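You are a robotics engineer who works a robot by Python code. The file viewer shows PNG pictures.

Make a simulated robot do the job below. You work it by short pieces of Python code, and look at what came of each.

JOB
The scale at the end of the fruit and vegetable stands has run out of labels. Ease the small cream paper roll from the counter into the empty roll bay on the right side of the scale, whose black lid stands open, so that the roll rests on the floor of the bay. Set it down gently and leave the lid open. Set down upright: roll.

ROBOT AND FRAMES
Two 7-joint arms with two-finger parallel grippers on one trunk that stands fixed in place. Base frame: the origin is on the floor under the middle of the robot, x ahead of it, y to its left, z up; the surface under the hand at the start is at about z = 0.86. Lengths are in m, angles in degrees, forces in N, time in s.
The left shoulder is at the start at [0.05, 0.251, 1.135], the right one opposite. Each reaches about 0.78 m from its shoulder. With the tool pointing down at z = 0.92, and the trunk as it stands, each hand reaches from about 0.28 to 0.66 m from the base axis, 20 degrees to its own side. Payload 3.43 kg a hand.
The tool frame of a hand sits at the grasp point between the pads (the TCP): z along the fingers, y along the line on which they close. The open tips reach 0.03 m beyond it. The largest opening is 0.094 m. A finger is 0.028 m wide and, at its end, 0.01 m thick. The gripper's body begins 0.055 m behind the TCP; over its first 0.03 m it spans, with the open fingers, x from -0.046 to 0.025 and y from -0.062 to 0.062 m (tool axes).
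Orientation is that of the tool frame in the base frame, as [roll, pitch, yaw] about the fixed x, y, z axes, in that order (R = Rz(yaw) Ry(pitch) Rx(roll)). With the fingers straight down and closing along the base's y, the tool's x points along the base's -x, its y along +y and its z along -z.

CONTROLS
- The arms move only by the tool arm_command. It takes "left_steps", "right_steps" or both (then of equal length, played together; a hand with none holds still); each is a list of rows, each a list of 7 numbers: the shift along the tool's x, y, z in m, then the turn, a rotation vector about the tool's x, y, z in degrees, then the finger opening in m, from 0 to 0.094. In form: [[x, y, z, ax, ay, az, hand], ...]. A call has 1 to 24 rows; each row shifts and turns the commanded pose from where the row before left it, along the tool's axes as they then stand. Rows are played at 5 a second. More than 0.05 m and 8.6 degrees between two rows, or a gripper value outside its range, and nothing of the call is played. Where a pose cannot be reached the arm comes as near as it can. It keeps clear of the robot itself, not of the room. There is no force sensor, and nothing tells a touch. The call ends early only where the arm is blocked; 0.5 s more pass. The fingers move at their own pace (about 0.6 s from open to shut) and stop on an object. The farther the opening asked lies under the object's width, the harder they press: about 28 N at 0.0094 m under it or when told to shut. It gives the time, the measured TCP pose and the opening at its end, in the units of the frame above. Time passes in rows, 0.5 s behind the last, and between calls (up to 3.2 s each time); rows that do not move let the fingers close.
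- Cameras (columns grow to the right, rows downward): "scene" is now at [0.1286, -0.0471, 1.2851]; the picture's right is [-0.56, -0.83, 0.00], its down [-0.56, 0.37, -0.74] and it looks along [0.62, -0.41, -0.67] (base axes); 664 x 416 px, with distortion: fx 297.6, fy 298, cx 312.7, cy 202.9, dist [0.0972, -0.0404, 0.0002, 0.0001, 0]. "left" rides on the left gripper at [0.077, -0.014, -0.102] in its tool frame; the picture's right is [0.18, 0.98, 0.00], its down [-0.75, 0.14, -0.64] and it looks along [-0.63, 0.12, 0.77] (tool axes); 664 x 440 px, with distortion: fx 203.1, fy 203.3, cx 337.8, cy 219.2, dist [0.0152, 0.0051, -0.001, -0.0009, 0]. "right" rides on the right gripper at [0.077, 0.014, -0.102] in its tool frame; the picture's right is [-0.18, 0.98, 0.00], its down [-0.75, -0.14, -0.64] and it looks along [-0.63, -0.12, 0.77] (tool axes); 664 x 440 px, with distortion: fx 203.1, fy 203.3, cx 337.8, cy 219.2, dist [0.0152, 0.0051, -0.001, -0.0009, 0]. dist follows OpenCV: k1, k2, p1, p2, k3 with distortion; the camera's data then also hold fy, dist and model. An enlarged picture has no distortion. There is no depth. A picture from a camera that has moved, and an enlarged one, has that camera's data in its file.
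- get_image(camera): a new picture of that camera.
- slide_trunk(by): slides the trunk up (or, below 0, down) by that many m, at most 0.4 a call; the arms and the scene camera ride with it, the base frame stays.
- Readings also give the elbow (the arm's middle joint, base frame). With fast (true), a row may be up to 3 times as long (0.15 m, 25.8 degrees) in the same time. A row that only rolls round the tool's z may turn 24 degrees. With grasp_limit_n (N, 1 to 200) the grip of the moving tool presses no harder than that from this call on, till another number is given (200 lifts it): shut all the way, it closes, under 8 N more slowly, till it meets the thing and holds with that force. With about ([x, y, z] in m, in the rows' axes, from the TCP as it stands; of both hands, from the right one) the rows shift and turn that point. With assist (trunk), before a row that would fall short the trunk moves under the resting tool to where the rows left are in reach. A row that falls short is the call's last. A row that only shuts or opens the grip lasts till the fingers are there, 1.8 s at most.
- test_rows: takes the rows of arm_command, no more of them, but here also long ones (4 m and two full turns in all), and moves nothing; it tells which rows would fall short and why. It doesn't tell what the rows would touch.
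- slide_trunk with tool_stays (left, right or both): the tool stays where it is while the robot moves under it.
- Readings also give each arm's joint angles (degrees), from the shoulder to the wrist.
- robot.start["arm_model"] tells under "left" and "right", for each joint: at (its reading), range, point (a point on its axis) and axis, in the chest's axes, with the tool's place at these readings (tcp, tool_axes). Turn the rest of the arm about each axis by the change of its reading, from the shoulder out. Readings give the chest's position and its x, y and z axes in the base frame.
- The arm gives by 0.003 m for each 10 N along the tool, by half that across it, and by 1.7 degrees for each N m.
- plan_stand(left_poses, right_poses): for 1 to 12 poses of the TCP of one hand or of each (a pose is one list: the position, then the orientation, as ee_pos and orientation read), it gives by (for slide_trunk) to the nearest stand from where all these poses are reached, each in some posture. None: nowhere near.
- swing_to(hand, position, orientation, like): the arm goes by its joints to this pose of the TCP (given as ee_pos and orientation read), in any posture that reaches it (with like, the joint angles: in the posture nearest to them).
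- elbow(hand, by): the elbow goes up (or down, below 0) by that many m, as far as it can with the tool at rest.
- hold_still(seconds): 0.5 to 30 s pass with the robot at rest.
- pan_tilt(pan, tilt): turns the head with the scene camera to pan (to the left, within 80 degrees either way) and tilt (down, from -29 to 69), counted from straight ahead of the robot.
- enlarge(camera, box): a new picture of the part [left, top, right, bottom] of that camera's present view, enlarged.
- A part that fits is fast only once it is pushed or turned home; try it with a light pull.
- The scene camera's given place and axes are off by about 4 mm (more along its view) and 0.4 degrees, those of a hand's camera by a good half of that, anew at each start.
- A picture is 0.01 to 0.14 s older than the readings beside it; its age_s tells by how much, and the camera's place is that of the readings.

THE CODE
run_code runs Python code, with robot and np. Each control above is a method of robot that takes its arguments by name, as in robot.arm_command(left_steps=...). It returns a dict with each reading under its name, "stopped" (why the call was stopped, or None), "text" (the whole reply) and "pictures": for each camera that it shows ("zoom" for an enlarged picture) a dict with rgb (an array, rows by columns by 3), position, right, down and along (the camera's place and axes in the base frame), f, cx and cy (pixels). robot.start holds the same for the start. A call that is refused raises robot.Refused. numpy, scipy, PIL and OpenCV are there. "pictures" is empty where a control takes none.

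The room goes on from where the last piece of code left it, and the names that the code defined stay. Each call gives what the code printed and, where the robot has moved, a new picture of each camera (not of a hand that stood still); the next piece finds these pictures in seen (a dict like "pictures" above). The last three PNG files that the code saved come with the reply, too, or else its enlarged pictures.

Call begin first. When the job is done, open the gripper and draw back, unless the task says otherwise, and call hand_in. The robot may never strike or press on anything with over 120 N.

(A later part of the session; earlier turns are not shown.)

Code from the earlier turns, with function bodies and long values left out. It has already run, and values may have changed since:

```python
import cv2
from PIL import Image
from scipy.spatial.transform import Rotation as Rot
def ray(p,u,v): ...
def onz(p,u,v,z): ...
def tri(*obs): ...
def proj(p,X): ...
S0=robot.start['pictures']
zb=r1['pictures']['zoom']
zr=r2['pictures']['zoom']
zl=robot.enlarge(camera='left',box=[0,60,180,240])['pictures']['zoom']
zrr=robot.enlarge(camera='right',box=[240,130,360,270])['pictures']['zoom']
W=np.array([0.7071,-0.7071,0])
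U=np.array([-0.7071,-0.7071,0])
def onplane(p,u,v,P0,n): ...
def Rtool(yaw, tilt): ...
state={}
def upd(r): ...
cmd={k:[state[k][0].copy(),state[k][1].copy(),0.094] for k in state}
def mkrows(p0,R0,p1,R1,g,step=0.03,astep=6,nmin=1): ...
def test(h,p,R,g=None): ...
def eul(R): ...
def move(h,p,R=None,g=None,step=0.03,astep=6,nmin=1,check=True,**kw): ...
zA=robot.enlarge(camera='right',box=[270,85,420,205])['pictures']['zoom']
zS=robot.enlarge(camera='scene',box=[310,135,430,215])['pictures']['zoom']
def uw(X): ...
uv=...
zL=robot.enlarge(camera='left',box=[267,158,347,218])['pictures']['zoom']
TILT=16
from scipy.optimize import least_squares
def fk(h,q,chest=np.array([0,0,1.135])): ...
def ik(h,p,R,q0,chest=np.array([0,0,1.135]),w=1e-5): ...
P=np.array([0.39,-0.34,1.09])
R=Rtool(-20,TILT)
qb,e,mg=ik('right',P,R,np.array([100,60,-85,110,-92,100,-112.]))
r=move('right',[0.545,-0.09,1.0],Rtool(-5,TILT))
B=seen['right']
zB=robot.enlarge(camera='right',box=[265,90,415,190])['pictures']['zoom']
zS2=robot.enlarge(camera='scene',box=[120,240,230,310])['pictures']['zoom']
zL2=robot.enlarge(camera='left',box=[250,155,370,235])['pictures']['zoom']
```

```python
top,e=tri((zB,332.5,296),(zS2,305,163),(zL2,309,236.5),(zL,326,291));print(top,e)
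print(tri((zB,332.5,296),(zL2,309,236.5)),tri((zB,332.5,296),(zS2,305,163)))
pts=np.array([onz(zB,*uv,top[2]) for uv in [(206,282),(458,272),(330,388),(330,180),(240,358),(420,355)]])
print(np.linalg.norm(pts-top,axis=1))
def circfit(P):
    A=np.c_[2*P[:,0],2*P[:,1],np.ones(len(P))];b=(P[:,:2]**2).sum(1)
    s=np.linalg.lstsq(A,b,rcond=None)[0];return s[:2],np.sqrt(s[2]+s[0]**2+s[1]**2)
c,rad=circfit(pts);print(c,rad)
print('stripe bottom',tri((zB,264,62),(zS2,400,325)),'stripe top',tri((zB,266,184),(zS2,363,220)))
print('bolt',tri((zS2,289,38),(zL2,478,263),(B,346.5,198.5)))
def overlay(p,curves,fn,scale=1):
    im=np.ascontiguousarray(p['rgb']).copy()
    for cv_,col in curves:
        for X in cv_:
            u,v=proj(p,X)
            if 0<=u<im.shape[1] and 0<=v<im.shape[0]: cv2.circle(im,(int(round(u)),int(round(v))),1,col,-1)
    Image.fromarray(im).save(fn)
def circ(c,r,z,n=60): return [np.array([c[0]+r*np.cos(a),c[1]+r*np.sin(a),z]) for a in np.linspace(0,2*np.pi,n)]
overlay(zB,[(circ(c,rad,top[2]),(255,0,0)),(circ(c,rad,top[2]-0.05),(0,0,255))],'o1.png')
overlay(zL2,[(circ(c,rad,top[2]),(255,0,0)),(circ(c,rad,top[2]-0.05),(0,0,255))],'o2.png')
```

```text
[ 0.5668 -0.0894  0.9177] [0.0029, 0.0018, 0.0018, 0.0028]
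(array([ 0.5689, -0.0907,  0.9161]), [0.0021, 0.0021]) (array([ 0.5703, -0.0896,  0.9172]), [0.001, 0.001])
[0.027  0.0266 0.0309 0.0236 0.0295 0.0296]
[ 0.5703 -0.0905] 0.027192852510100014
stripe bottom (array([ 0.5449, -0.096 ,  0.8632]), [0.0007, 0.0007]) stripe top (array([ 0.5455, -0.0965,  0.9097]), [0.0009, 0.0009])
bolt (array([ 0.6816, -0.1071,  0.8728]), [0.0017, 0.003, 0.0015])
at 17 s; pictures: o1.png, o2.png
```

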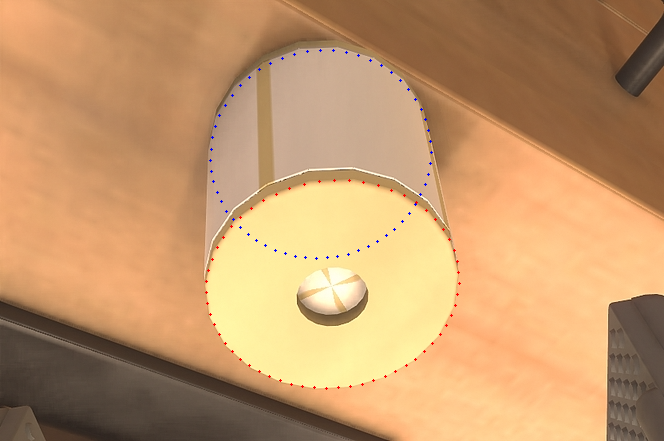

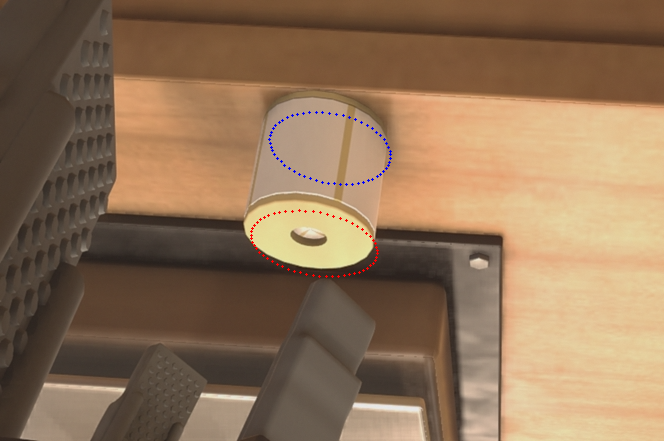

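```python
r=move('right',[0.556,-0.089,0.96],Rtool(-5,TILT),step=0.02)
r=move('right',[0.566,-0.090,0.910],Rtool(-5,TILT),step=0.012)
zB2=robot.enlarge(camera='right',box=[220,110,470,275])['pictures']['zoom']
zL3=robot.enlarge(camera='left',box=[250,155,370,235])['pictures']['zoom']
```

```text
right [0.5538, -0.088, 0.9601] [179.8, 15.9, 174.9] 0.0939 err [-0.0022  0.001   0.0001] j [83.8, 17.1, -80.4, 77.3, -111.9, 89.1, -116.2] elb [0.3392, -0.321, 1.1138] chest [-0.0002, -0.0005, 1.1425]
right [0.5655, -0.0897, 0.9094] [179.8, 15.9, 174.9] 0.0939 err [-0.0005  0.0003 -0.0006] j [79.9, 16.1, -82.4, 73.2, -114.7, 83.9, -118.0] elb [0.338, -0.317, 1.0867] chest [-0.0004, -0.0005, 1.1373]
at 20 s; pictures: scene, right, 053_zoom.png, 054_zoom.png
```

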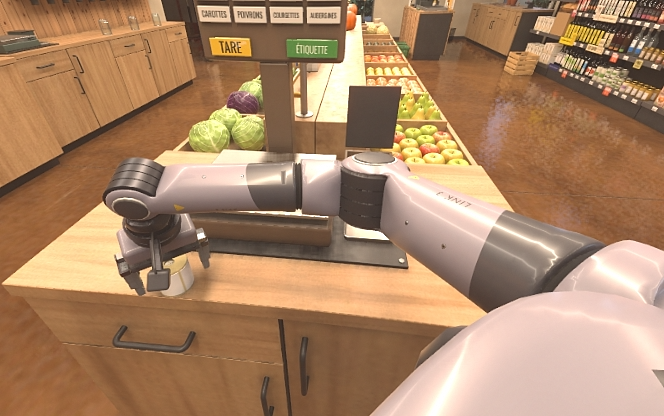

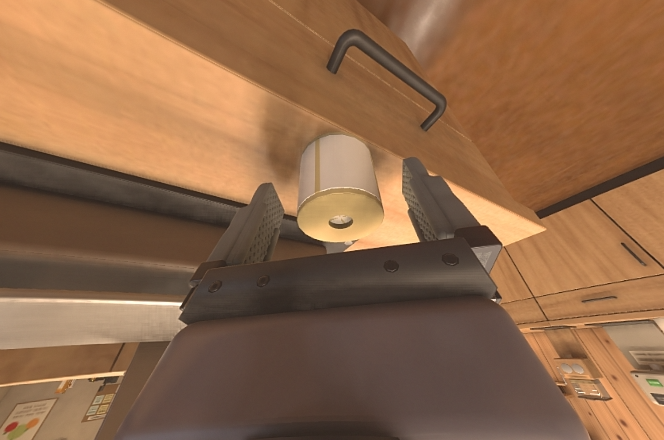

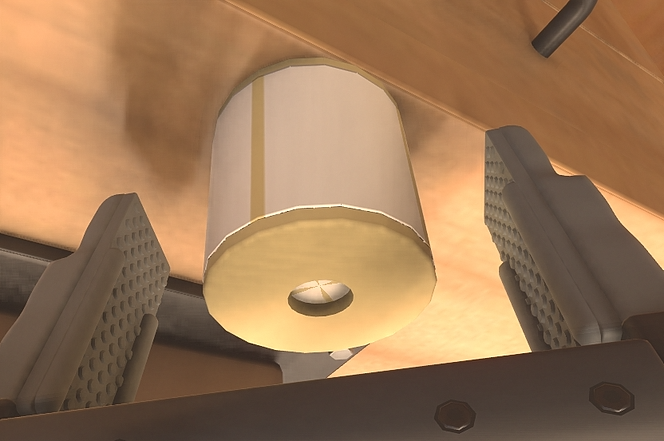

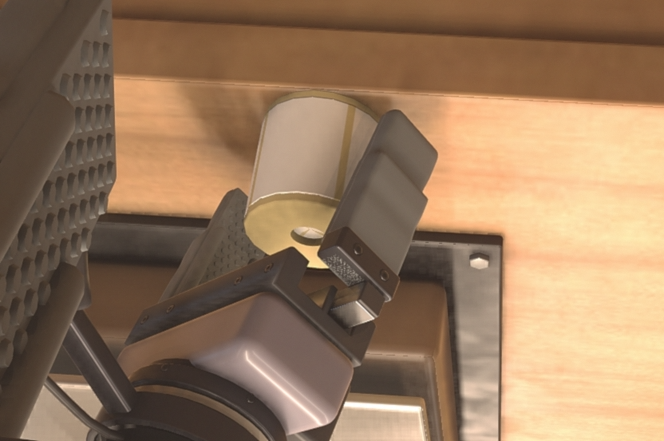

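```python
X,e=tri((zB,332.5,296),(zB2,320.5,298));print(X,e)
p,R,_=state['right']
for z in (0.913,0.915,0.917):
    pts=np.array([onz(zB2,*uv,z) for uv in [(203,290),(437,280),(320,352),(320,217),(240,337),(400,331)]])
    c,rad=circfit(pts);print(z,c,rad,R.T@(np.r_[c,z]-p))
fing=[p+R@np.array([x,y,z]) for y in(-0.047,0.047) for x in (-0.014,0,0.014) for z in np.linspace(-0.03,0.03,13)]
overlay(zB2,[(fing,(0,255,0)),(circ([0.5703,-0.0905],0.0272,0.9177),(255,0,0))],'o1.png')
```

```text
[ 0.5723 -0.0902  0.9154] [0.0007, 0.0007]
0.913 [ 0.5757 -0.0899] 0.028846057967147735 [-0.0107  0.0007 -0.0007]
0.915 [ 0.5727 -0.0893] 0.02806853618905127 [-0.0084  0.001  -0.0034]
0.917 [ 0.5698 -0.0887] 0.027291014410966926 [-0.0061  0.0014 -0.0062]
at 20 s; pictures: o1.png
```

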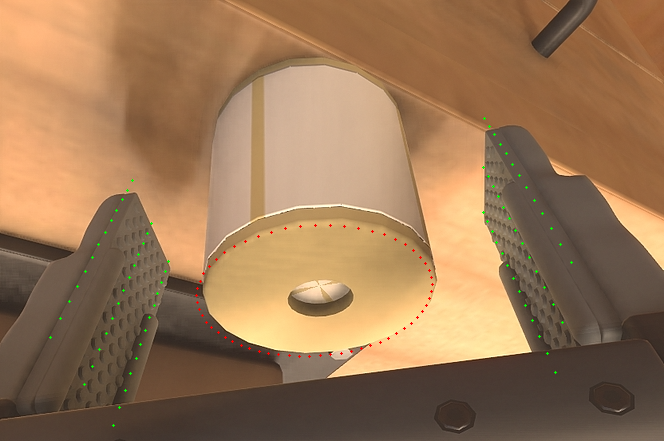

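```python
r=move('right',[0.568,-0.0895,0.910],g=0.066,nmin=3)
r=robot.arm_command(right_steps=[[0,0,0,0,0,0,0.0]]*3,grasp_limit_n=14);upd(r);cmd['right'][2]=0.0
print(r['text'])
zG=robot.enlarge(camera='right',box=[220,110,470,275])['pictures']['zoom']
pG,RG,_=state['right']
```

```text
right [0.5677, -0.0894, 0.9107] [179.8, 15.9, 174.8] 0.0658 err [-0.0003  0.0001  0.0007] j [79.9, 15.8, -82.4, 72.6, -114.7, 83.8, -118.2] elb [0.3371, -0.3079, 1.0869] chest [-0.0003, -0.0005, 1.1373]
time_s: 22.2
left_ee_pos: [0.4195, 0.1887, 1.1002]
left_orientation: [180.0, 25.1, 124.8]
left_grip_width: 0.0939
left_joint angles: [91.7, 53.8, -64.4, 114.5, 99.4, -89.1, 7.7]
left_elbow: [0.2387, 0.4819, 1.152]
right_ee_pos: [0.5681, -0.089, 0.9107]
right_orientation: [179.8, 16.0, 175.0]
right_grip_width: 0.0557
right_joint angles: [79.9, 15.7, -82.5, 72.4, -114.6, 83.7, -118.6]
right_elbow: [0.3371, -0.3079, 1.0869]
right joints allow a turn about the tool's z of: [310.0, -50.0]
trunk travel left (down, up): [-0.35, 0.082]
chest position: [-0.0003, -0.0005, 1.1373]
chest axes: [[1.0, 0.0, 0.0], [0.0, 1.0, 0.0001], [0.0, -0.0001, 1.0]]
head pan, tilt: [-38.0, 34.9]
at 22 s; pictures: scene, right, 059_zoom.png
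```

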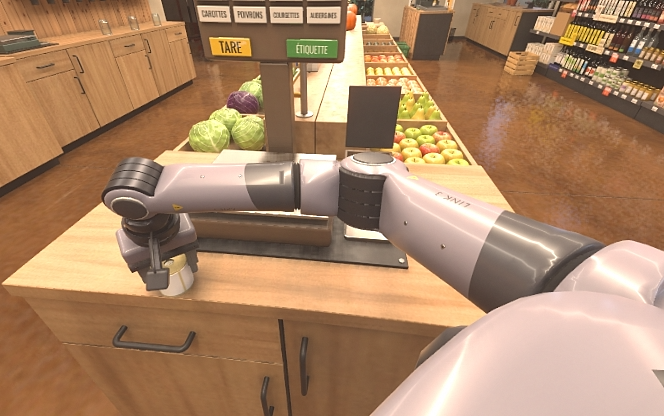

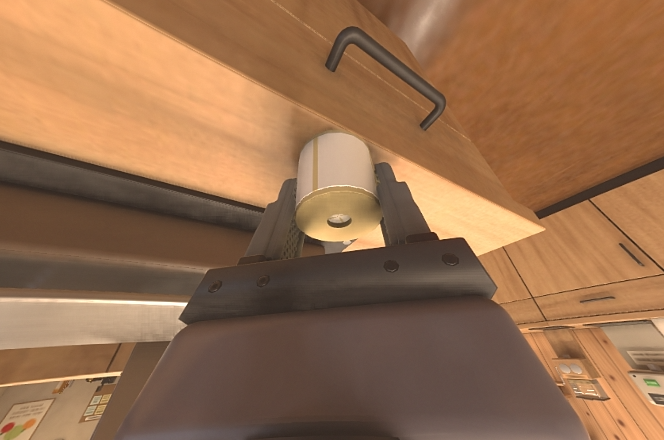

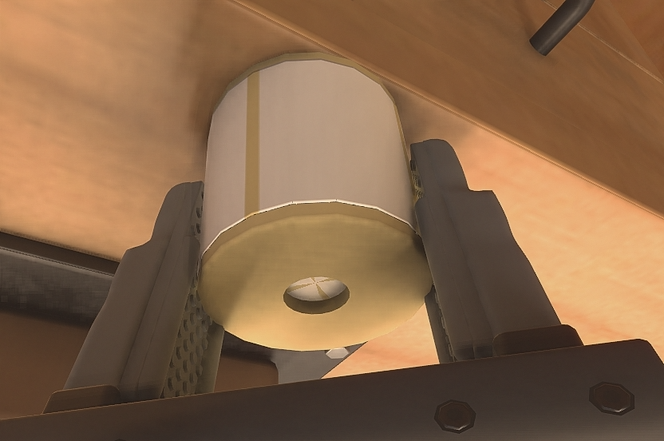

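```python
def ontool(pic,u,v,p,R,ax,val):
    n=R[:,ax];X=onplane(pic,u,v,p+n*val,n);return R.T@(X-p)
for uv in [(412,143),(447,146),(468,190),(492,192),(530,262),(560,322),(574,326),(583,345),(202,182),(170,190),(148,240),(127,250),(95,320),(62,388),(50,396)]:
    print(uv,ontool(zG,*uv,pG,RG,0,0.014))
r=move('right',[0.568,-0.0895,0.93],step=0.007)
r=move('right',[0.56,-0.0895,1.03],step=0.02)
zH=robot.enlarge(camera='right',box=[220,110,470,275])['pictures']['zoom']
zL4=robot.enlarge(camera='left',box=[230,165,380,265])['pictures']['zoom']
```

```text
(412, 143) [0.014  0.0273 0.0263]
(447, 146) [0.014  0.0349 0.0216]
(468, 190) [0.014  0.0353 0.0004]
(492, 192) [ 0.014   0.0396 -0.0019]
(530, 262) [ 0.014   0.04   -0.0259]
(560, 322) [ 0.014   0.0399 -0.0409]
(574, 326) [ 0.014   0.0415 -0.042 ]
(583, 345) [ 0.014   0.0414 -0.0459]
(202, 182) [ 0.014  -0.0269  0.025 ]
(170, 190) [ 0.014  -0.0353  0.0236]
(148, 240) [ 0.014  -0.0358  0.0012]
(127, 250) [ 0.014  -0.0401 -0.0016]
(95, 320) [ 0.014  -0.0403 -0.0244]
(62, 388) [ 0.014  -0.0408 -0.041 ]
(50, 396) [ 0.014  -0.0424 -0.0424]
right [0.5673, -0.0882, 0.9308] [179.8, 16.0, 175.0] 0.0557 err [-0.0007  0.0013  0.0008] j [81.8, 15.8, -81.6, 73.1, -113.3, 85.7, -118.5] elb [0.3402, -0.3106, 1.0984] chest [-0.0002, -0.0005, 1.1373]
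right [0.5607, -0.0886, 1.0297] [179.8, 16.0, 175.0] 0.0557 err [ 0.0007  0.0009 -0.0003] j [91.4, 15.7, -77.2, 73.8, -106.6, 95.3, -119.3] elb [0.3434, -0.3129, 1.1482] chest [-0.0002, -0.0005, 1.1373]
at 25 s; pictures: scene, right, 065_zoom.png, 066_zoom.png
```

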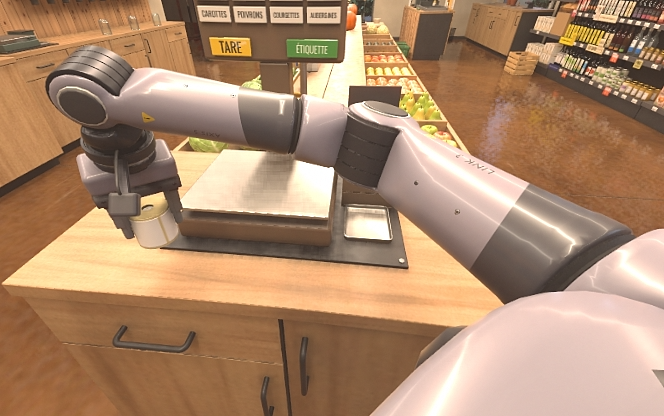

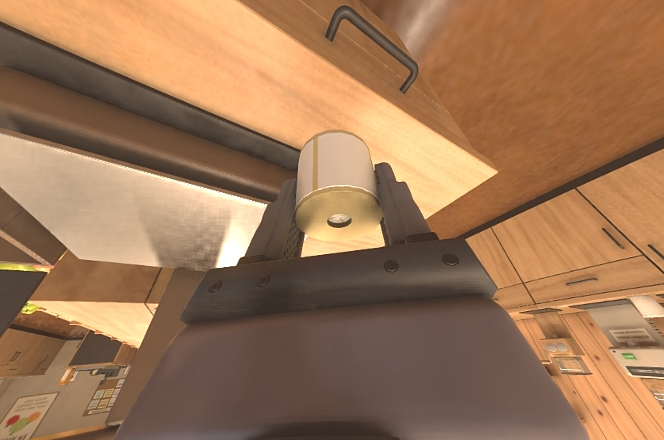

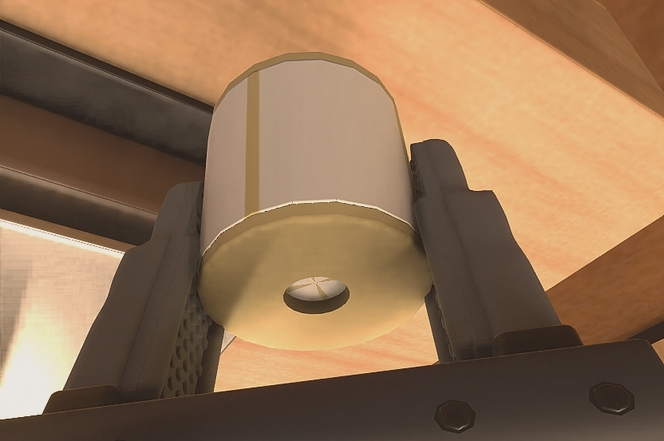

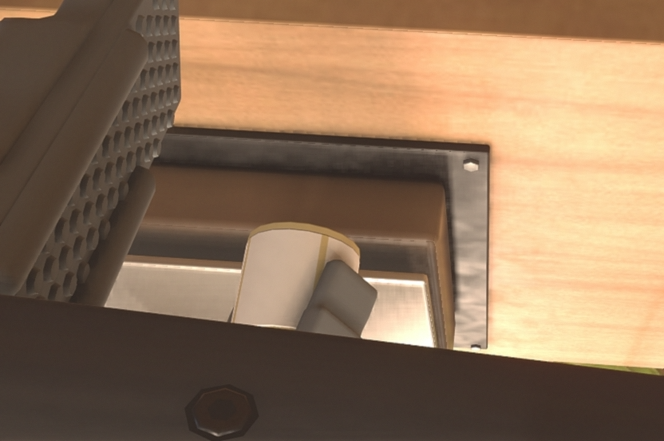

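```python
def P_uw(u,w,z): return U*u+W*w+np.array([0,0,z])
r=move('right',[0.50,-0.28,1.06],Rtool(-25,TILT),step=0.025)
r=move('right',P_uw(0.075,0.72,1.06),Rtool(-45,TILT),step=0.025)
D=robot.get_image(camera='right')['pictures']['right']
uv=proj(D,P_uw(0.004,0.787,0.94));print(uv)
zD=robot.enlarge(camera='right',box=[int(uv[0]-90),max(0,int(uv[1]-70)),int(uv[0]+90),int(uv[1]+70)])['pictures']['zoom']
```

```text
right [0.5006, -0.2792, 1.0605] [179.7, 15.8, 154.9] 0.0272 err [0.0006 0.0008 0.0005] j [91.9, 47.2, -71.8, 97.0, -101.9, 104.3, -108.9] elb [0.2654, -0.4548, 1.1478] chest [-0.0008, -0.0002, 1.1338]
right [0.4576, -0.5612, 1.059] [-180.0, 15.8, 135.1] 0.0 err [ 0.0015  0.0009 -0.001 ] j [89.8, 73.9, -68.4, 80.2, -106.2, 100.7, -132.9] elb [0.1499, -0.5311, 1.1412] chest [-0.0007, -0.0002, 1.1338]
[400.939  153.5621]
at 30 s; pictures: scene, right, 073_zoom.png
```

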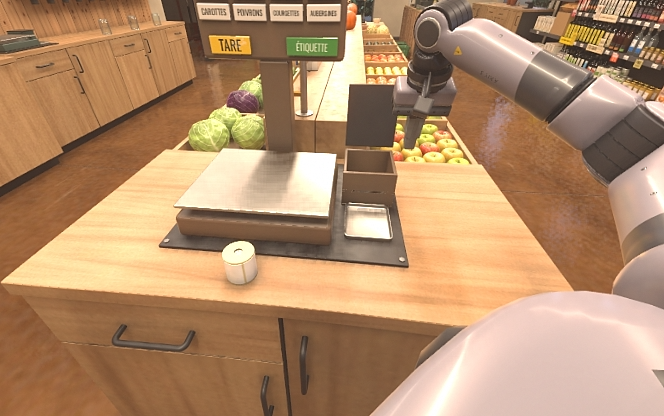

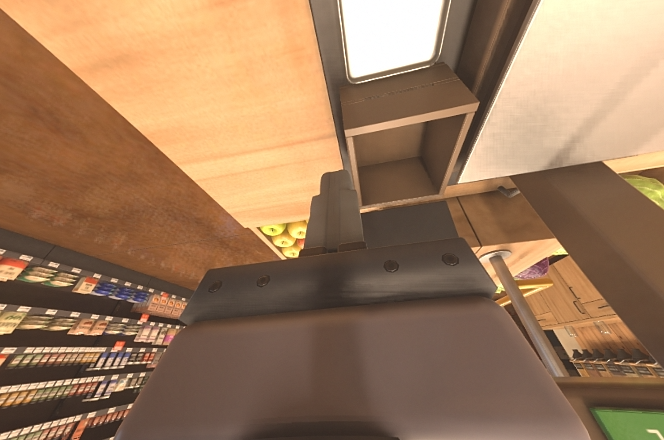

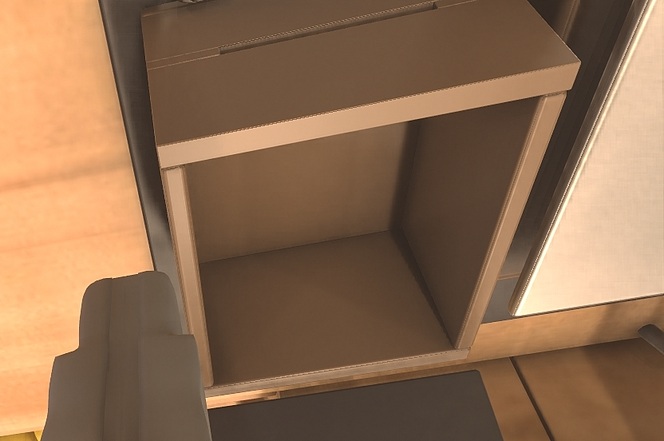

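```python
zS3=robot.enlarge(camera='scene',box=[185,228,295,298])['pictures']['zoom']
print('roll now',onz(seen['scene'],238,250,0.915))
X,e=tri((zA,418,224),(zD,390,231));print('floor BL',uw(X),e)
for n,a,b in [('FL',(470,107),(580,61)),('FR',(163,171),(158,147)),('BL',(467,336),(468,359)),('BLin',(453,329),(454,348)),('FLin',(451,130),(540,97)),('FRin',(186,183),(184,165))]:
    X,e=tri((zA,*a),(zD,*b));print(n,uw(X),e)
r=move('right',P_uw(0.075,0.72,1.06),g=0.094,nmin=4)
r=move('right',P_uw(0.004,0.77,1.06),step=0.02)
E=robot.get_image(camera='right')['pictures']['right']
uv=proj(E,P_uw(0.004,0.787,0.94));print(uv)
zE=robot.enlarge(camera='right',box=[int(uv[0]-110),max(0,int(uv[1]-85)),int(uv[0]+110),int(uv[1]+85)])['pictures']['zoom']
```

```text
roll now [ 0.523  -0.1922  0.915 ]
floor BL [-0.0397  0.8488  0.8814] [0.0004, 0.0004]
FL [-0.0539  0.7309  0.9586] [0.0002, 0.0002]
FR [0.0646 0.7319 0.9588] [0.0, 0.0]
BL [-0.0536  0.8579  0.9594] [0.0006, 0.0006]
BLin [-0.0469  0.8519  0.9577] [0.0, 0.0]
FLin [-0.0472  0.7406  0.9567] [0.0001, 0.0001]
FRin [0.0576 0.7394 0.9586] [0.0002, 0.0002]
right [0.4576, -0.5614, 1.0591] [-180.0, 15.8, 135.1] 0.0941 err [ 0.0015  0.0007 -0.0009] j [89.8, 73.9, -68.4, 80.2, -106.3, 100.7, -132.9] elb [0.1499, -0.5311, 1.1412] chest [-0.0008, -0.0003, 1.1338]
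right [0.5401, -0.5476, 1.0596] [-179.9, 15.7, 135.0] 0.0941 err [-0.0015 -0.0003 -0.0004] j [92.9, 55.9, -70.0, 56.8, -112.4, 98.1, -138.5] elb [0.2303, -0.4877, 1.1509] chest [-0.001, -0.0003, 1.1338]
[336.1515 127.3794]
at 33 s; pictures: scene, right, 075_zoom.png, 081_zoom.png
```

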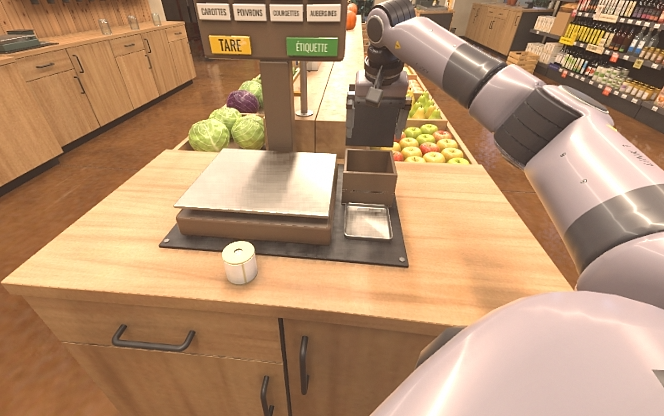

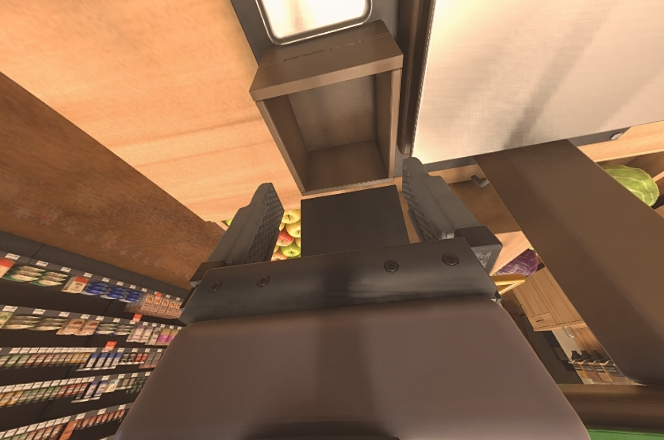

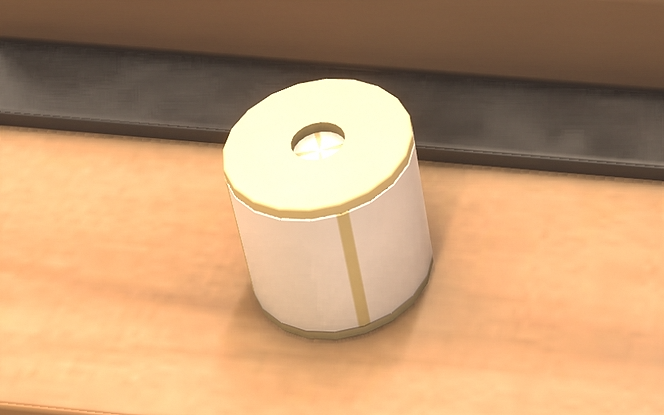

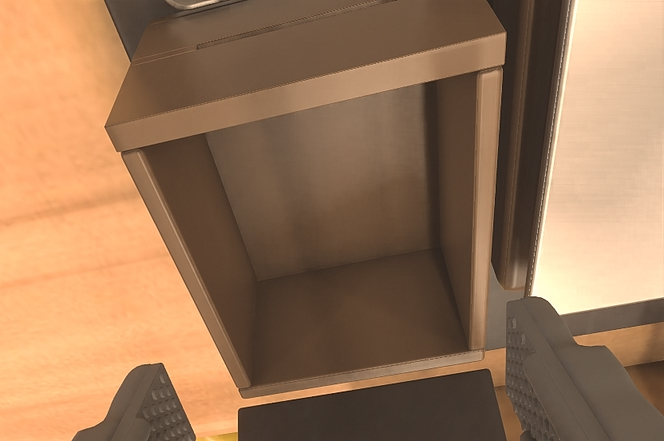

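```python
def enh(p,fn,box=None,sc=2):
    im=p['rgb'].astype(float)
    if box: im=im[box[1]:box[3],box[0]:box[2]]
    g=im.mean(2);lo,hi=np.percentile(g,1),np.percentile(g,80)
    im=np.clip((im-lo)/(hi-lo),0,1)*255
    im=cv2.resize(im.astype(np.uint8),None,fx=sc,fy=sc,interpolation=cv2.INTER_CUBIC)
    Image.fromarray(im).save(fn)
enh(zA,'e1.png',(200,110,500,380));enh(zD,'e2.png',(180,100,520,400));enh(zE,'e3.png',(190,70,500,400))
for n,obs in dict(FL=[(zA,470,107),(zD,580,61),(zE,506,31)],FR=[(zA,163,171),(zD,158,147),(zE,105,126)],BL=[(zA,467,336),(zD,468,359),(zE,484,359)],BR=[(zA,243,374),(zE,241,398)],flBR=[(zA,250,255),(zE,257,281)],flBL=[(zA,428,222),(zD,403,229),(zE,441,246)]).items():
    X,e=tri(*obs);print(n,uw(X),e)
```

```text
FL [-0.0544  0.7315  0.9579] [0.0003, 0.0003, 0.0003]
FR [0.0646 0.7321 0.9587] [0.0, 0.0001, 0.0001]
BL [-0.0541  0.8592  0.9586] [0.0009, 0.0005, 0.0005]
BR [0.0658 0.8634 0.9552] [0.0004, 0.0004]
flBR [0.0587 0.8577 0.8711] [0.0004, 0.0004]
flBL [-0.0461  0.8499  0.8806] [0.001, 0.0002, 0.0008]
at 33 s; pictures: e1.png, e2.png, e3.png
```

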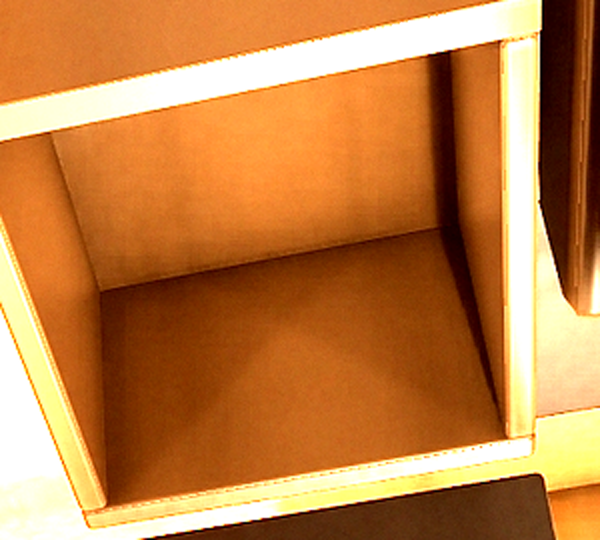

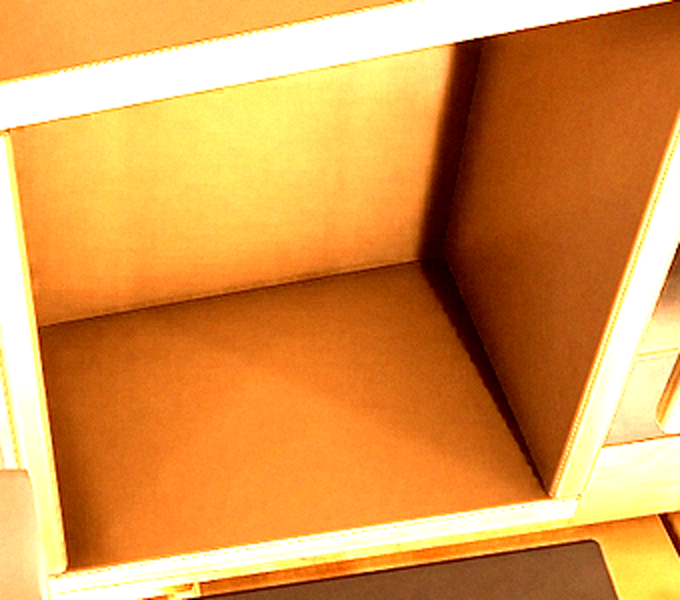

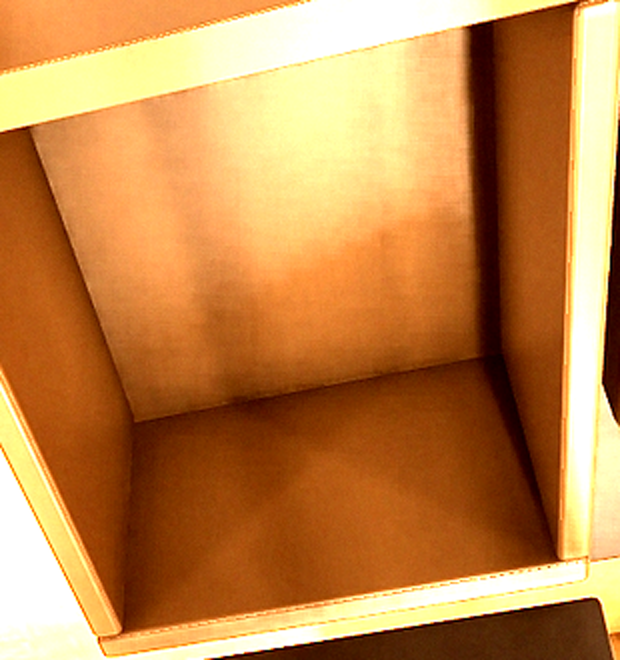

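```python
r=move('right',P_uw(0.004,0.72,1.06),step=0.025)
r=move('right',P_uw(-0.06,0.72,1.05),step=0.025)
F=robot.get_image(camera='right')['pictures']['right']
uv=proj(F,P_uw(0.004,0.787,0.93));print(uv)
zF=robot.enlarge(camera='right',box=[int(uv[0]-100),max(0,int(uv[1]-80)),int(uv[0]+100),int(uv[1]+70)])['pictures']['zoom']
```

```text
right [0.506, -0.5113, 1.0573] [-179.9, 16.0, 135.1] 0.0941 err [-0.0003  0.0006 -0.0027] j [90.0, 63.4, -68.6, 75.8, -109.1, 101.5, -127.3] elb [0.1979, -0.51, 1.1407] chest [-0.001, -0.0003, 1.1338]
right [0.5496, -0.4679, 1.0496] [-179.8, 15.8, 135.0] 0.0941 err [-0.0019 -0.0012 -0.0004] j [90.9, 53.4, -71.8, 68.6, -110.4, 99.5, -124.1] elb [0.2421, -0.4796, 1.1453] chest [-0.0005, 0.0006, 1.1369]
[294.7799 174.5859]
at 35 s; pictures: scene, right, 088_zoom.png
```

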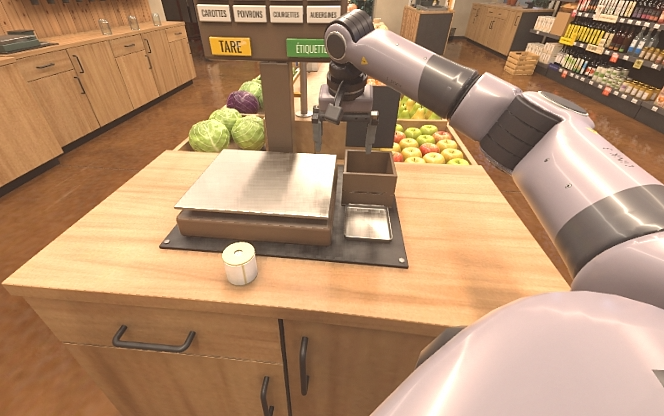

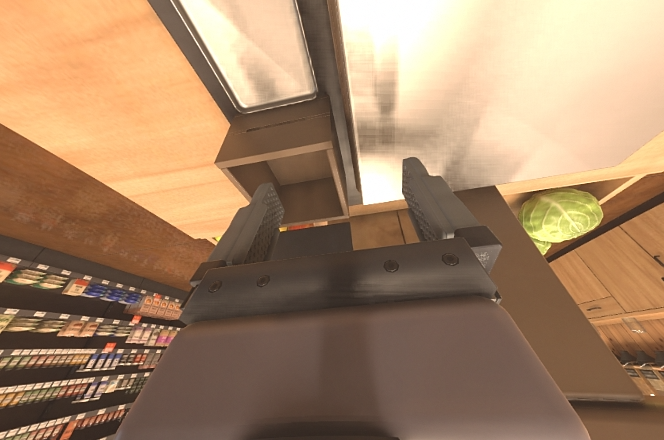

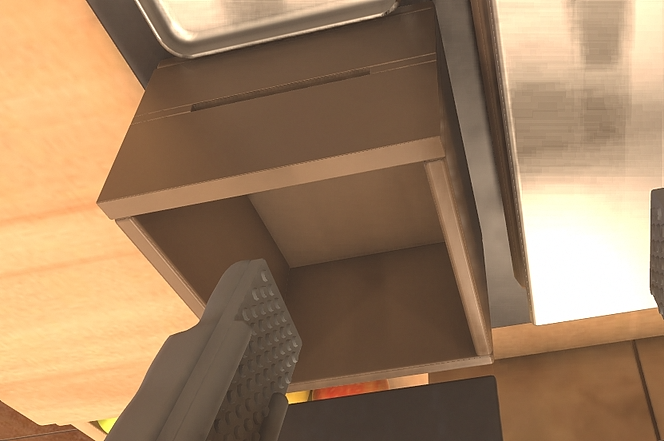

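```python
for n,obs in dict(FL=[(zD,580,61),(zF,441,136)],FR=[(zD,158,147),(zF,97,203)],BL=[(zD,468,359),(zF,493,363)],flBR=[(zE,257,281),(zF,291,268)],flBL=[(zD,403,229),(zE,440,247)]).items():
    X,e=tri(*obs);print(n,uw(X),e)
OBS=[('FL',zA,'r',470,107),('FL',zD,'r',580,61),('FL',zE,'r',506,31),('FL',zF,'r',441,136),('FL',zS,'s',196,197),('FL',zb,'s',272,204),('FL',zl,'l',196,305),('FL',zrr,'r',366,332),
('FR',zA,'r',163,171),('FR',zD,'r',158,147),('FR',zE,'r',105,126),('FR',zF,'r',97,203),('FR',zS,'s',476,211),('FR',zb,'s',379,214),
('BL',zA,'r',467,336),('BL',zD,'r',468,359),('BL',zE,'r',484,359),('BL',zF,'r',493,363),('BL',zS,'s',207,72),('BL',zb,'s',277,157),('BL',zl,'l',138,376),
('BR',zA,'r',243,374),('BR',zE,'r',241,398),('BR',zS,'s',447,84),('BR',zb,'s',372,164),
('fBR',zA,'r',250.5,255),('fBR',zE,'r',257,281),('fBR',zF,'r',291,268),('fBL',zA,'r',428,222),('fBL',zD,'r',403,229),('fBL',zE,'r',440,247),
('bFR',zA,'r',170,41),('bFR',zS,'s',446,381),('bFR',zD,'r',141,15),('bFR',zF,'r',159,60),
('roll',zB,'r',332.5,296),('roll',zB2,'r',320.5,298),('roll',zS2,'s',305,163),('roll',zL2,'l',309,236.5),('roll',zL,'l',326,291),('roll',zr,'s',295,155),('roll',S0['right'],'r',494,200)]
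pics=list({id(o[1]):o[1] for o in OBS}.values());pid={id(p):i for i,p in enumerate(pics)}
def model(x):
    u0,u1,w0,w1,zt,zf,zb_,th,yw=x[:9]
    c=np.array([(u0+u1)/2,(w0+w1)/2]);Rz=np.array([[np.cos(yw),-np.sin(yw)],[np.sin(yw),np.cos(yw)]])
    def P(u,w,z):
        a=Rz@(np.array([u,w])-c)+c;return P_uw(a[0],a[1],z)
    return dict(FL=P(u0,w0,zt),FR=P(u1,w0,zt),BL=P(u0,w1,zt),BR=P(u1,w1,zt),fBR=P(u1-th,w1-th,zf),fBL=P(u0+th,w1-th,zf),bFR=P(u1,w0,zb_),roll=x[9:12])
def res(x):
    M=model(x);cam={k:x[12+6*i:18+6*i] for i,k in enumerate('rsl')};pp=x[30:].reshape(-1,6);out=[]
    for n,p,k,u,v in OBS:
        Rc=np.array([p['right'],p['down'],p['along']]).T;d=cam[k]+pp[pid[id(p)]]
        X=Rot.from_rotvec(d[3:]).as_matrix().T@(Rc.T@(M[n]-p['position'])-d[:3])
        o,r_=ray(p,u,v);r_=Rc.T@r_
        out+=list((X[:2]/X[2]-r_[:2]/r_[2])*p['f']/1.2)
    for k,s in zip('rsl',(0.6,1,0.6)): out+=list(cam[k][:3]/(0.003*s))+list(cam[k][3:]/np.radians(0.3*s))
    out+=list((pp[:,:3]/0.0005).ravel())+list((pp[:,3:]/np.radians(0.1)).ravel())
    return np.array(out)
x0=np.r_[-0.054,0.064,0.73,0.85,0.96,0.88,0.87,0.007,0,0.57,-0.09,0.915,np.zeros(18+6*len(pics))]
s=least_squares(res,x0,loss='soft_l1',x_scale=0.001)
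sd=np.sqrt(np.diag(np.linalg.inv(s.jac.T@s.jac)))
print(s.x[:12]);print(sd[:12]);print(s.x[12:30].reshape(3,6));print(np.round(s.fun[:2*len(OBS)].reshape(-1,2),1).T)
```

```text
FL [-0.0544  0.7311  0.9576] [0.0002, 0.0002]
FR [0.0646 0.7314 0.9586] [0.0005, 0.0005]
BL [-0.0539  0.8589  0.9587] [0.0006, 0.0006]
flBR [0.0593 0.8575 0.8712] [0.0004, 0.0004]
flBL [-0.0464  0.851   0.8801] [0.0004, 0.0004]
[-0.0553  0.0634  0.7298  0.8573  0.9594  0.8795  0.8696  0.0079  0.0001
  0.5703 -0.0891  0.9163]
[0.0015 0.0015 0.0015 0.002  0.0019 0.0023 0.0022 0.0005 0.0029 0.0018
 0.0015 0.0021]
[[ 0.0005 -0.0003 -0.0014  0.002  -0.0001  0.003 ]
 [ 0.0005  0.001   0.0037 -0.0018 -0.0015  0.005 ]
 [ 0.001   0.0009  0.0011 -0.0017  0.0065 -0.0008]]
[[ 0.2  0.1 -0.4 -0.1  1.6 -0.4  0.  -0.3 -0.5 -0.  -0.2  0.1 -0.4  0.5
   0.6  1.   0.3  1.2 -0.1  0.3  0.3  0.3  0.2  0.2 -0.2 -0.2  0.4 -0.8
   0.7 -1.4 -0.1 -0.9 -0.8  0.1  0.   0.3 -0.4 -0.  -0.4  0.3  0.  -0.2]
 [-0.1  2.1  0.9  0.5 -0.4  0.3 -0.8 -0.8 -1.1 -0.1 -0.6 -0.3  0.4  0.
   0.7 -0.6 -0.1 -0.4  0.5 -0.1  0.9  0.3  0.2 -0.3  0.1  0.4 -0.4  0.4
   0.1  0.1 -0.7  0.2 -0.2 -3.5  0.6 -0.1 -0.   0.   0.   0.1 -0.   0.6]]
at 35 s; pictures: none, as the robot has not moved
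```

```python
RB=Rtool(-45,TILT)
print(test('right',[0.515,-0.185,1.0],RB));print(test('right',[0.523,-0.192,0.90],RB))
r=move('right',P_uw(-0.08,0.60,1.05),RB,step=0.03)
r=move('right',P_uw(-0.234,0.485,0.99),RB,step=0.03)
G=robot.get_image(camera='right')['pictures']['right']
uv=proj(G,[0.523,-0.192,0.90]);print(uv)
zG1=robot.enlarge(camera='right',box=[int(uv[0]-75),max(0,int(uv[1]-50)),int(uv[0]+75),int(uv[1]+50)])['pictures']['zoom']
```

```text
every row is in reach
every row is in reach
right [0.4812, -0.368, 1.0487] [-180.0, 16.0, 135.1] 0.0941 err [ 0.0004 -0.0003 -0.0013] j [88.3, 57.8, -69.6, 98.3, -104.8, 107.1, -99.5] elb [0.2243, -0.4931, 1.137] chest [-0.0004, 0.0007, 1.1369]
right [0.5083, -0.1785, 0.9899] [-179.8, 15.9, 135.1] 0.0941 err [-0.0001 -0.001  -0.0001] j [87.0, 29.8, -81.0, 91.6, -107.9, 101.9, -76.2] elb [0.3166, -0.3828, 1.1355] chest [-0.0009, 0.0006, 1.1475]
[338.4634 147.187 ]
at 39 s; pictures: scene, right, 097_zoom.png
```

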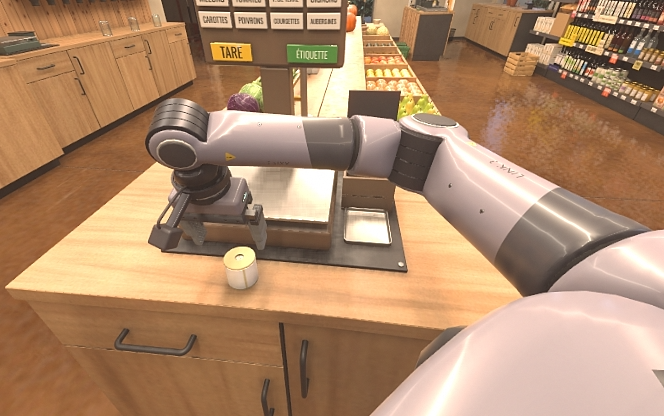

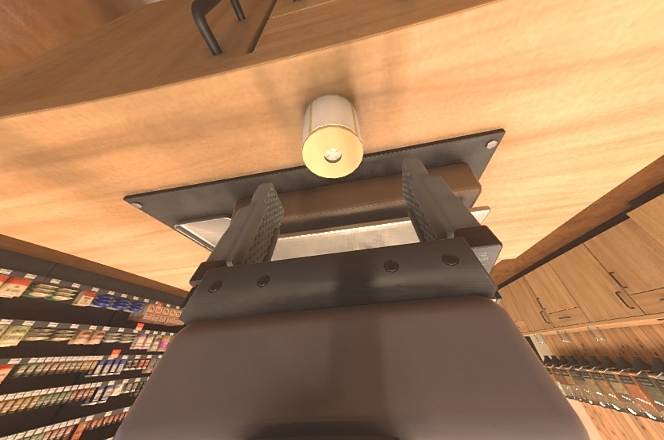

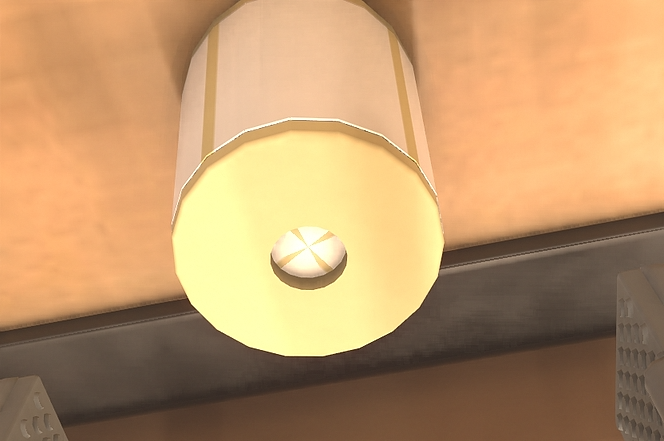

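```python
print(tri((zG1,309,257),(zS3,318,141)))
pts=np.array([onz(zG1,*uv,0.9155) for uv in [(173,240),(443,240),(310,356),(310,130),(220,330),(400,325)]])
c,rad=circfit(pts);print(c,rad,uw(np.r_[c,0]))
cu,cw,_=uw(np.r_[c,0])
r=move('right',P_uw(cu,cw-0.012,0.955),step=0.015)
r=move('right',P_uw(cu,cw-0.003,0.904),step=0.012)
zG2=robot.enlarge(camera='right',box=[220,110,470,275])['pictures']['zoom']
zS4=robot.enlarge(camera='scene',box=[175,215,305,300])['pictures']['zoom']
```

```text
(array([ 0.5139, -0.1892,  0.9206]), [0.0006, 0.0006])
[ 0.5167 -0.1932] 0.027634076093266412 [-0.2288  0.502   0.    ]
right [0.5071, -0.1837, 0.9548] [-179.9, 15.8, 135.1] 0.0941 err [-0.0011  0.001  -0.0002] j [82.7, 31.1, -81.7, 92.5, -111.5, 98.9, -76.2] elb [0.3132, -0.3889, 1.1143] chest [-0.0009, 0.0008, 1.147]
right [0.5142, -0.1914, 0.9031] [-179.9, 15.8, 135.1] 0.0941 err [-0.0004 -0.0003 -0.0009] j [78.2, 31.2, -83.8, 89.9, -115.5, 93.7, -77.4] elb [0.3112, -0.3864, 1.0899] chest [0.0004, -0.0008, 1.1408]
at 41 s; pictures: scene, right, 103_zoom.png, 104_zoom.png
```

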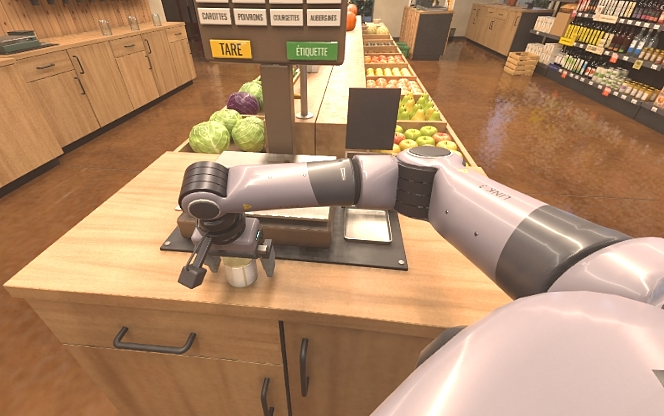

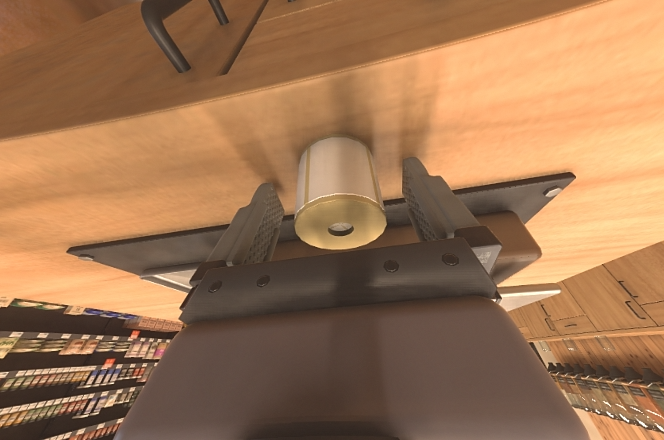

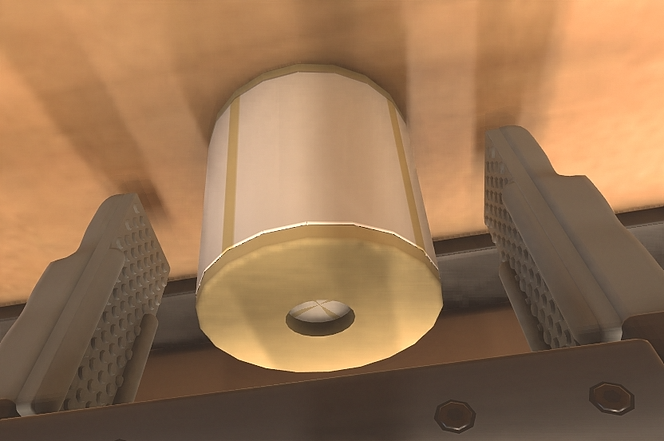

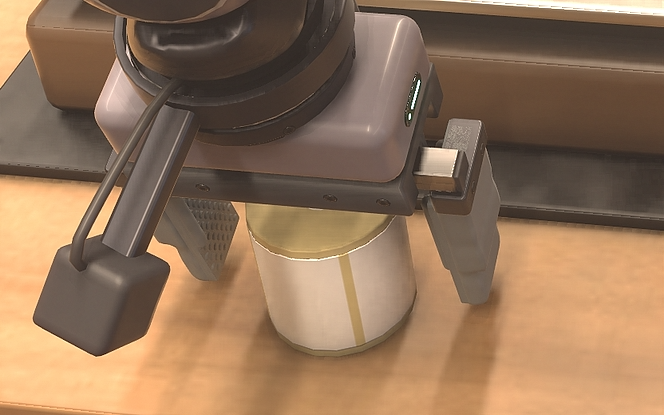

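```python
X,e=tri((zG1,309,257),(zG2,320.5,318));print(X,e,uw(X))
p,R,_=state['right'];print(uw(p))
for z in (0.914,0.9155,0.917):
    pts=np.array([onz(zG2,*uv,z) for uv in [(196,310),(443,297),(320,373),(320,237),(240,360),(400,352)]])
    c,rad=circfit(pts);print(z,uw(np.r_[c,z]),rad,R.T@(np.r_[c,z]-p),R.T@(np.r_[c,0.888]-p))
```

```text
[ 0.5165 -0.1914  0.9175] [0.0008, 0.0008] [-0.2299  0.5005  0.9175]
[-0.2283  0.4989  0.9031]
0.914 [-0.2299  0.506   0.914 ] 0.02876579029030616 [-0.0098  0.0016 -0.0086] [-0.0027  0.0016  0.0165]
0.9155 [-0.2302  0.5036  0.9155] 0.028116937877744646 [-0.0078  0.0019 -0.0107] [-0.0004  0.0019  0.0158]
0.917 [-0.2305  0.5011  0.917 ] 0.027468085465179932 [-0.0059  0.0022 -0.0128] [0.002  0.0023 0.0151]
at 41 s; pictures: none, as the robot has not moved
```

```python
r=move('right',P_uw(-0.2302,0.5,0.904),g=0.066,nmin=4)
r=robot.arm_command(right_steps=[[0,0,0,0,0,0,0.0]]*4,grasp_limit_n=25);upd(r);cmd['right'][2]=0.0
print(r['right_ee_pos'],r['right_orientation'],r['right_grip_width'])
pG,RG,_=state['right'];cmdG=cmd['right'][0].copy()
BOX=[220,110,470,275]
zG=robot.enlarge(camera='right',box=BOX)['pictures']['zoom']
r=move('right',P_uw(-0.2302,0.5,0.916),step=0.004)
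r=robot.hold_still(seconds=3);print(r['right_grip_width'])
zH=robot.enlarge(camera='right',box=BOX)['pictures']['zoom']
```

```text
right [0.5165, -0.1899, 0.9031] [-179.8, 15.8, 135.1] 0.066 err [ 0.0002  0.0009 -0.0009] j [78.2, 30.9, -83.8, 89.3, -115.5, 93.6, -77.7] elb [0.3104, -0.3852, 1.0866] chest [0.0004, -0.0008, 1.1408]
[0.5164, -0.1899, 0.9034] [-179.9, 15.8, 135.1] 0.055
right [0.5164, -0.1903, 0.9152] [-179.9, 15.8, 135.1] 0.055 err [ 0.0001  0.0005 -0.0008] j [79.4, 31.0, -83.1, 89.7, -114.5, 94.9, -77.9] elb [0.3115, -0.3866, 1.0951] chest [0.0004, -0.0008, 1.1408]
0.055
at 49 s; pictures: scene, right, 109_zoom.png, 113_zoom.png
```

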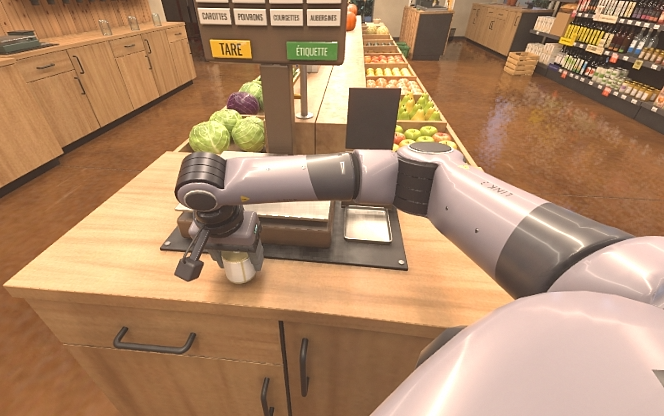

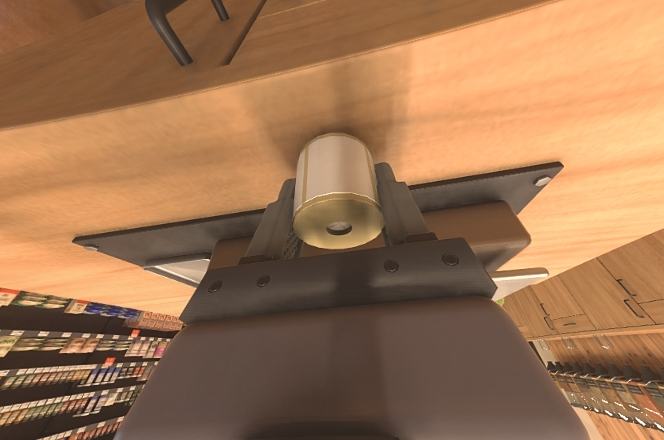

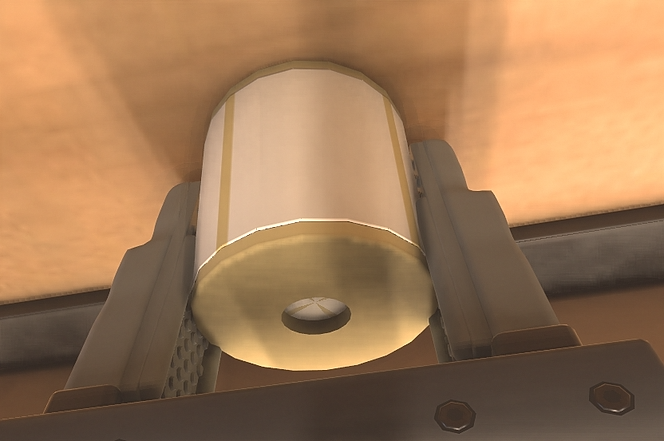

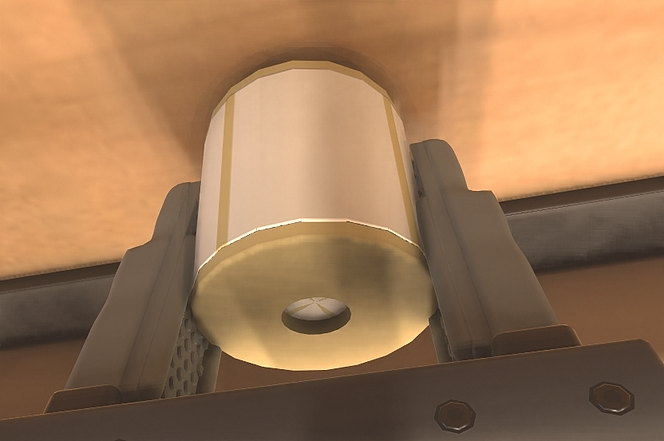

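```python
def leg(u,w,z,step=0.012):
    r=move('right',P_uw(u,w,z),step=step)
    assert r is not None and not r['stopped'] and 0.052<r['right_grip_width']<0.058,'check'
    return r
for u in (-0.17,-0.11,-0.05,0.004):
    leg(u,0.505,0.92)
zH=robot.enlarge(camera='right',box=BOX)['pictures']['zoom']
```

```text
right [0.4758, -0.2366, 0.9201] [-179.9, 15.8, 135.1] 0.055 err [-0.0015  0.0003  0.0001] j [78.9, 42.6, -82.2, 103.0, -113.2, 96.0, -76.5] elb [0.2798, -0.4373, 1.0968] chest [0.0006, 0.0005, 1.1371]
right [0.4351, -0.2777, 0.9184] [-179.9, 15.8, 135.1] 0.055 err [ 0.0002  0.0016 -0.0016] j [77.3, 54.0, -81.8, 114.5, -113.0, 95.2, -76.1] elb [0.2356, -0.4777, 1.0987] chest [0.0005, 0.0005, 1.1371]
right [0.3926, -0.3208, 0.918] [-179.9, 15.8, 135.1] 0.055 err [ 0.0002  0.0009 -0.002 ] j [75.6, 66.5, -81.2, 124.2, -112.7, 93.0, -78.1] elb [0.181, -0.5156, 1.1073] chest [0.0006, 0.0005, 1.1371]
right [0.3535, -0.3589, 0.9191] [-179.9, 15.8, 135.1] 0.055 err [-0.0008  0.001  -0.0009] j [73.9, 78.2, -80.7, 131.0, -112.4, 89.5, -82.0] elb [0.1267, -0.535, 1.1178] chest [0.0006, 0.0005, 1.1371]
at 55 s; pictures: scene, right, 123_zoom.png
```

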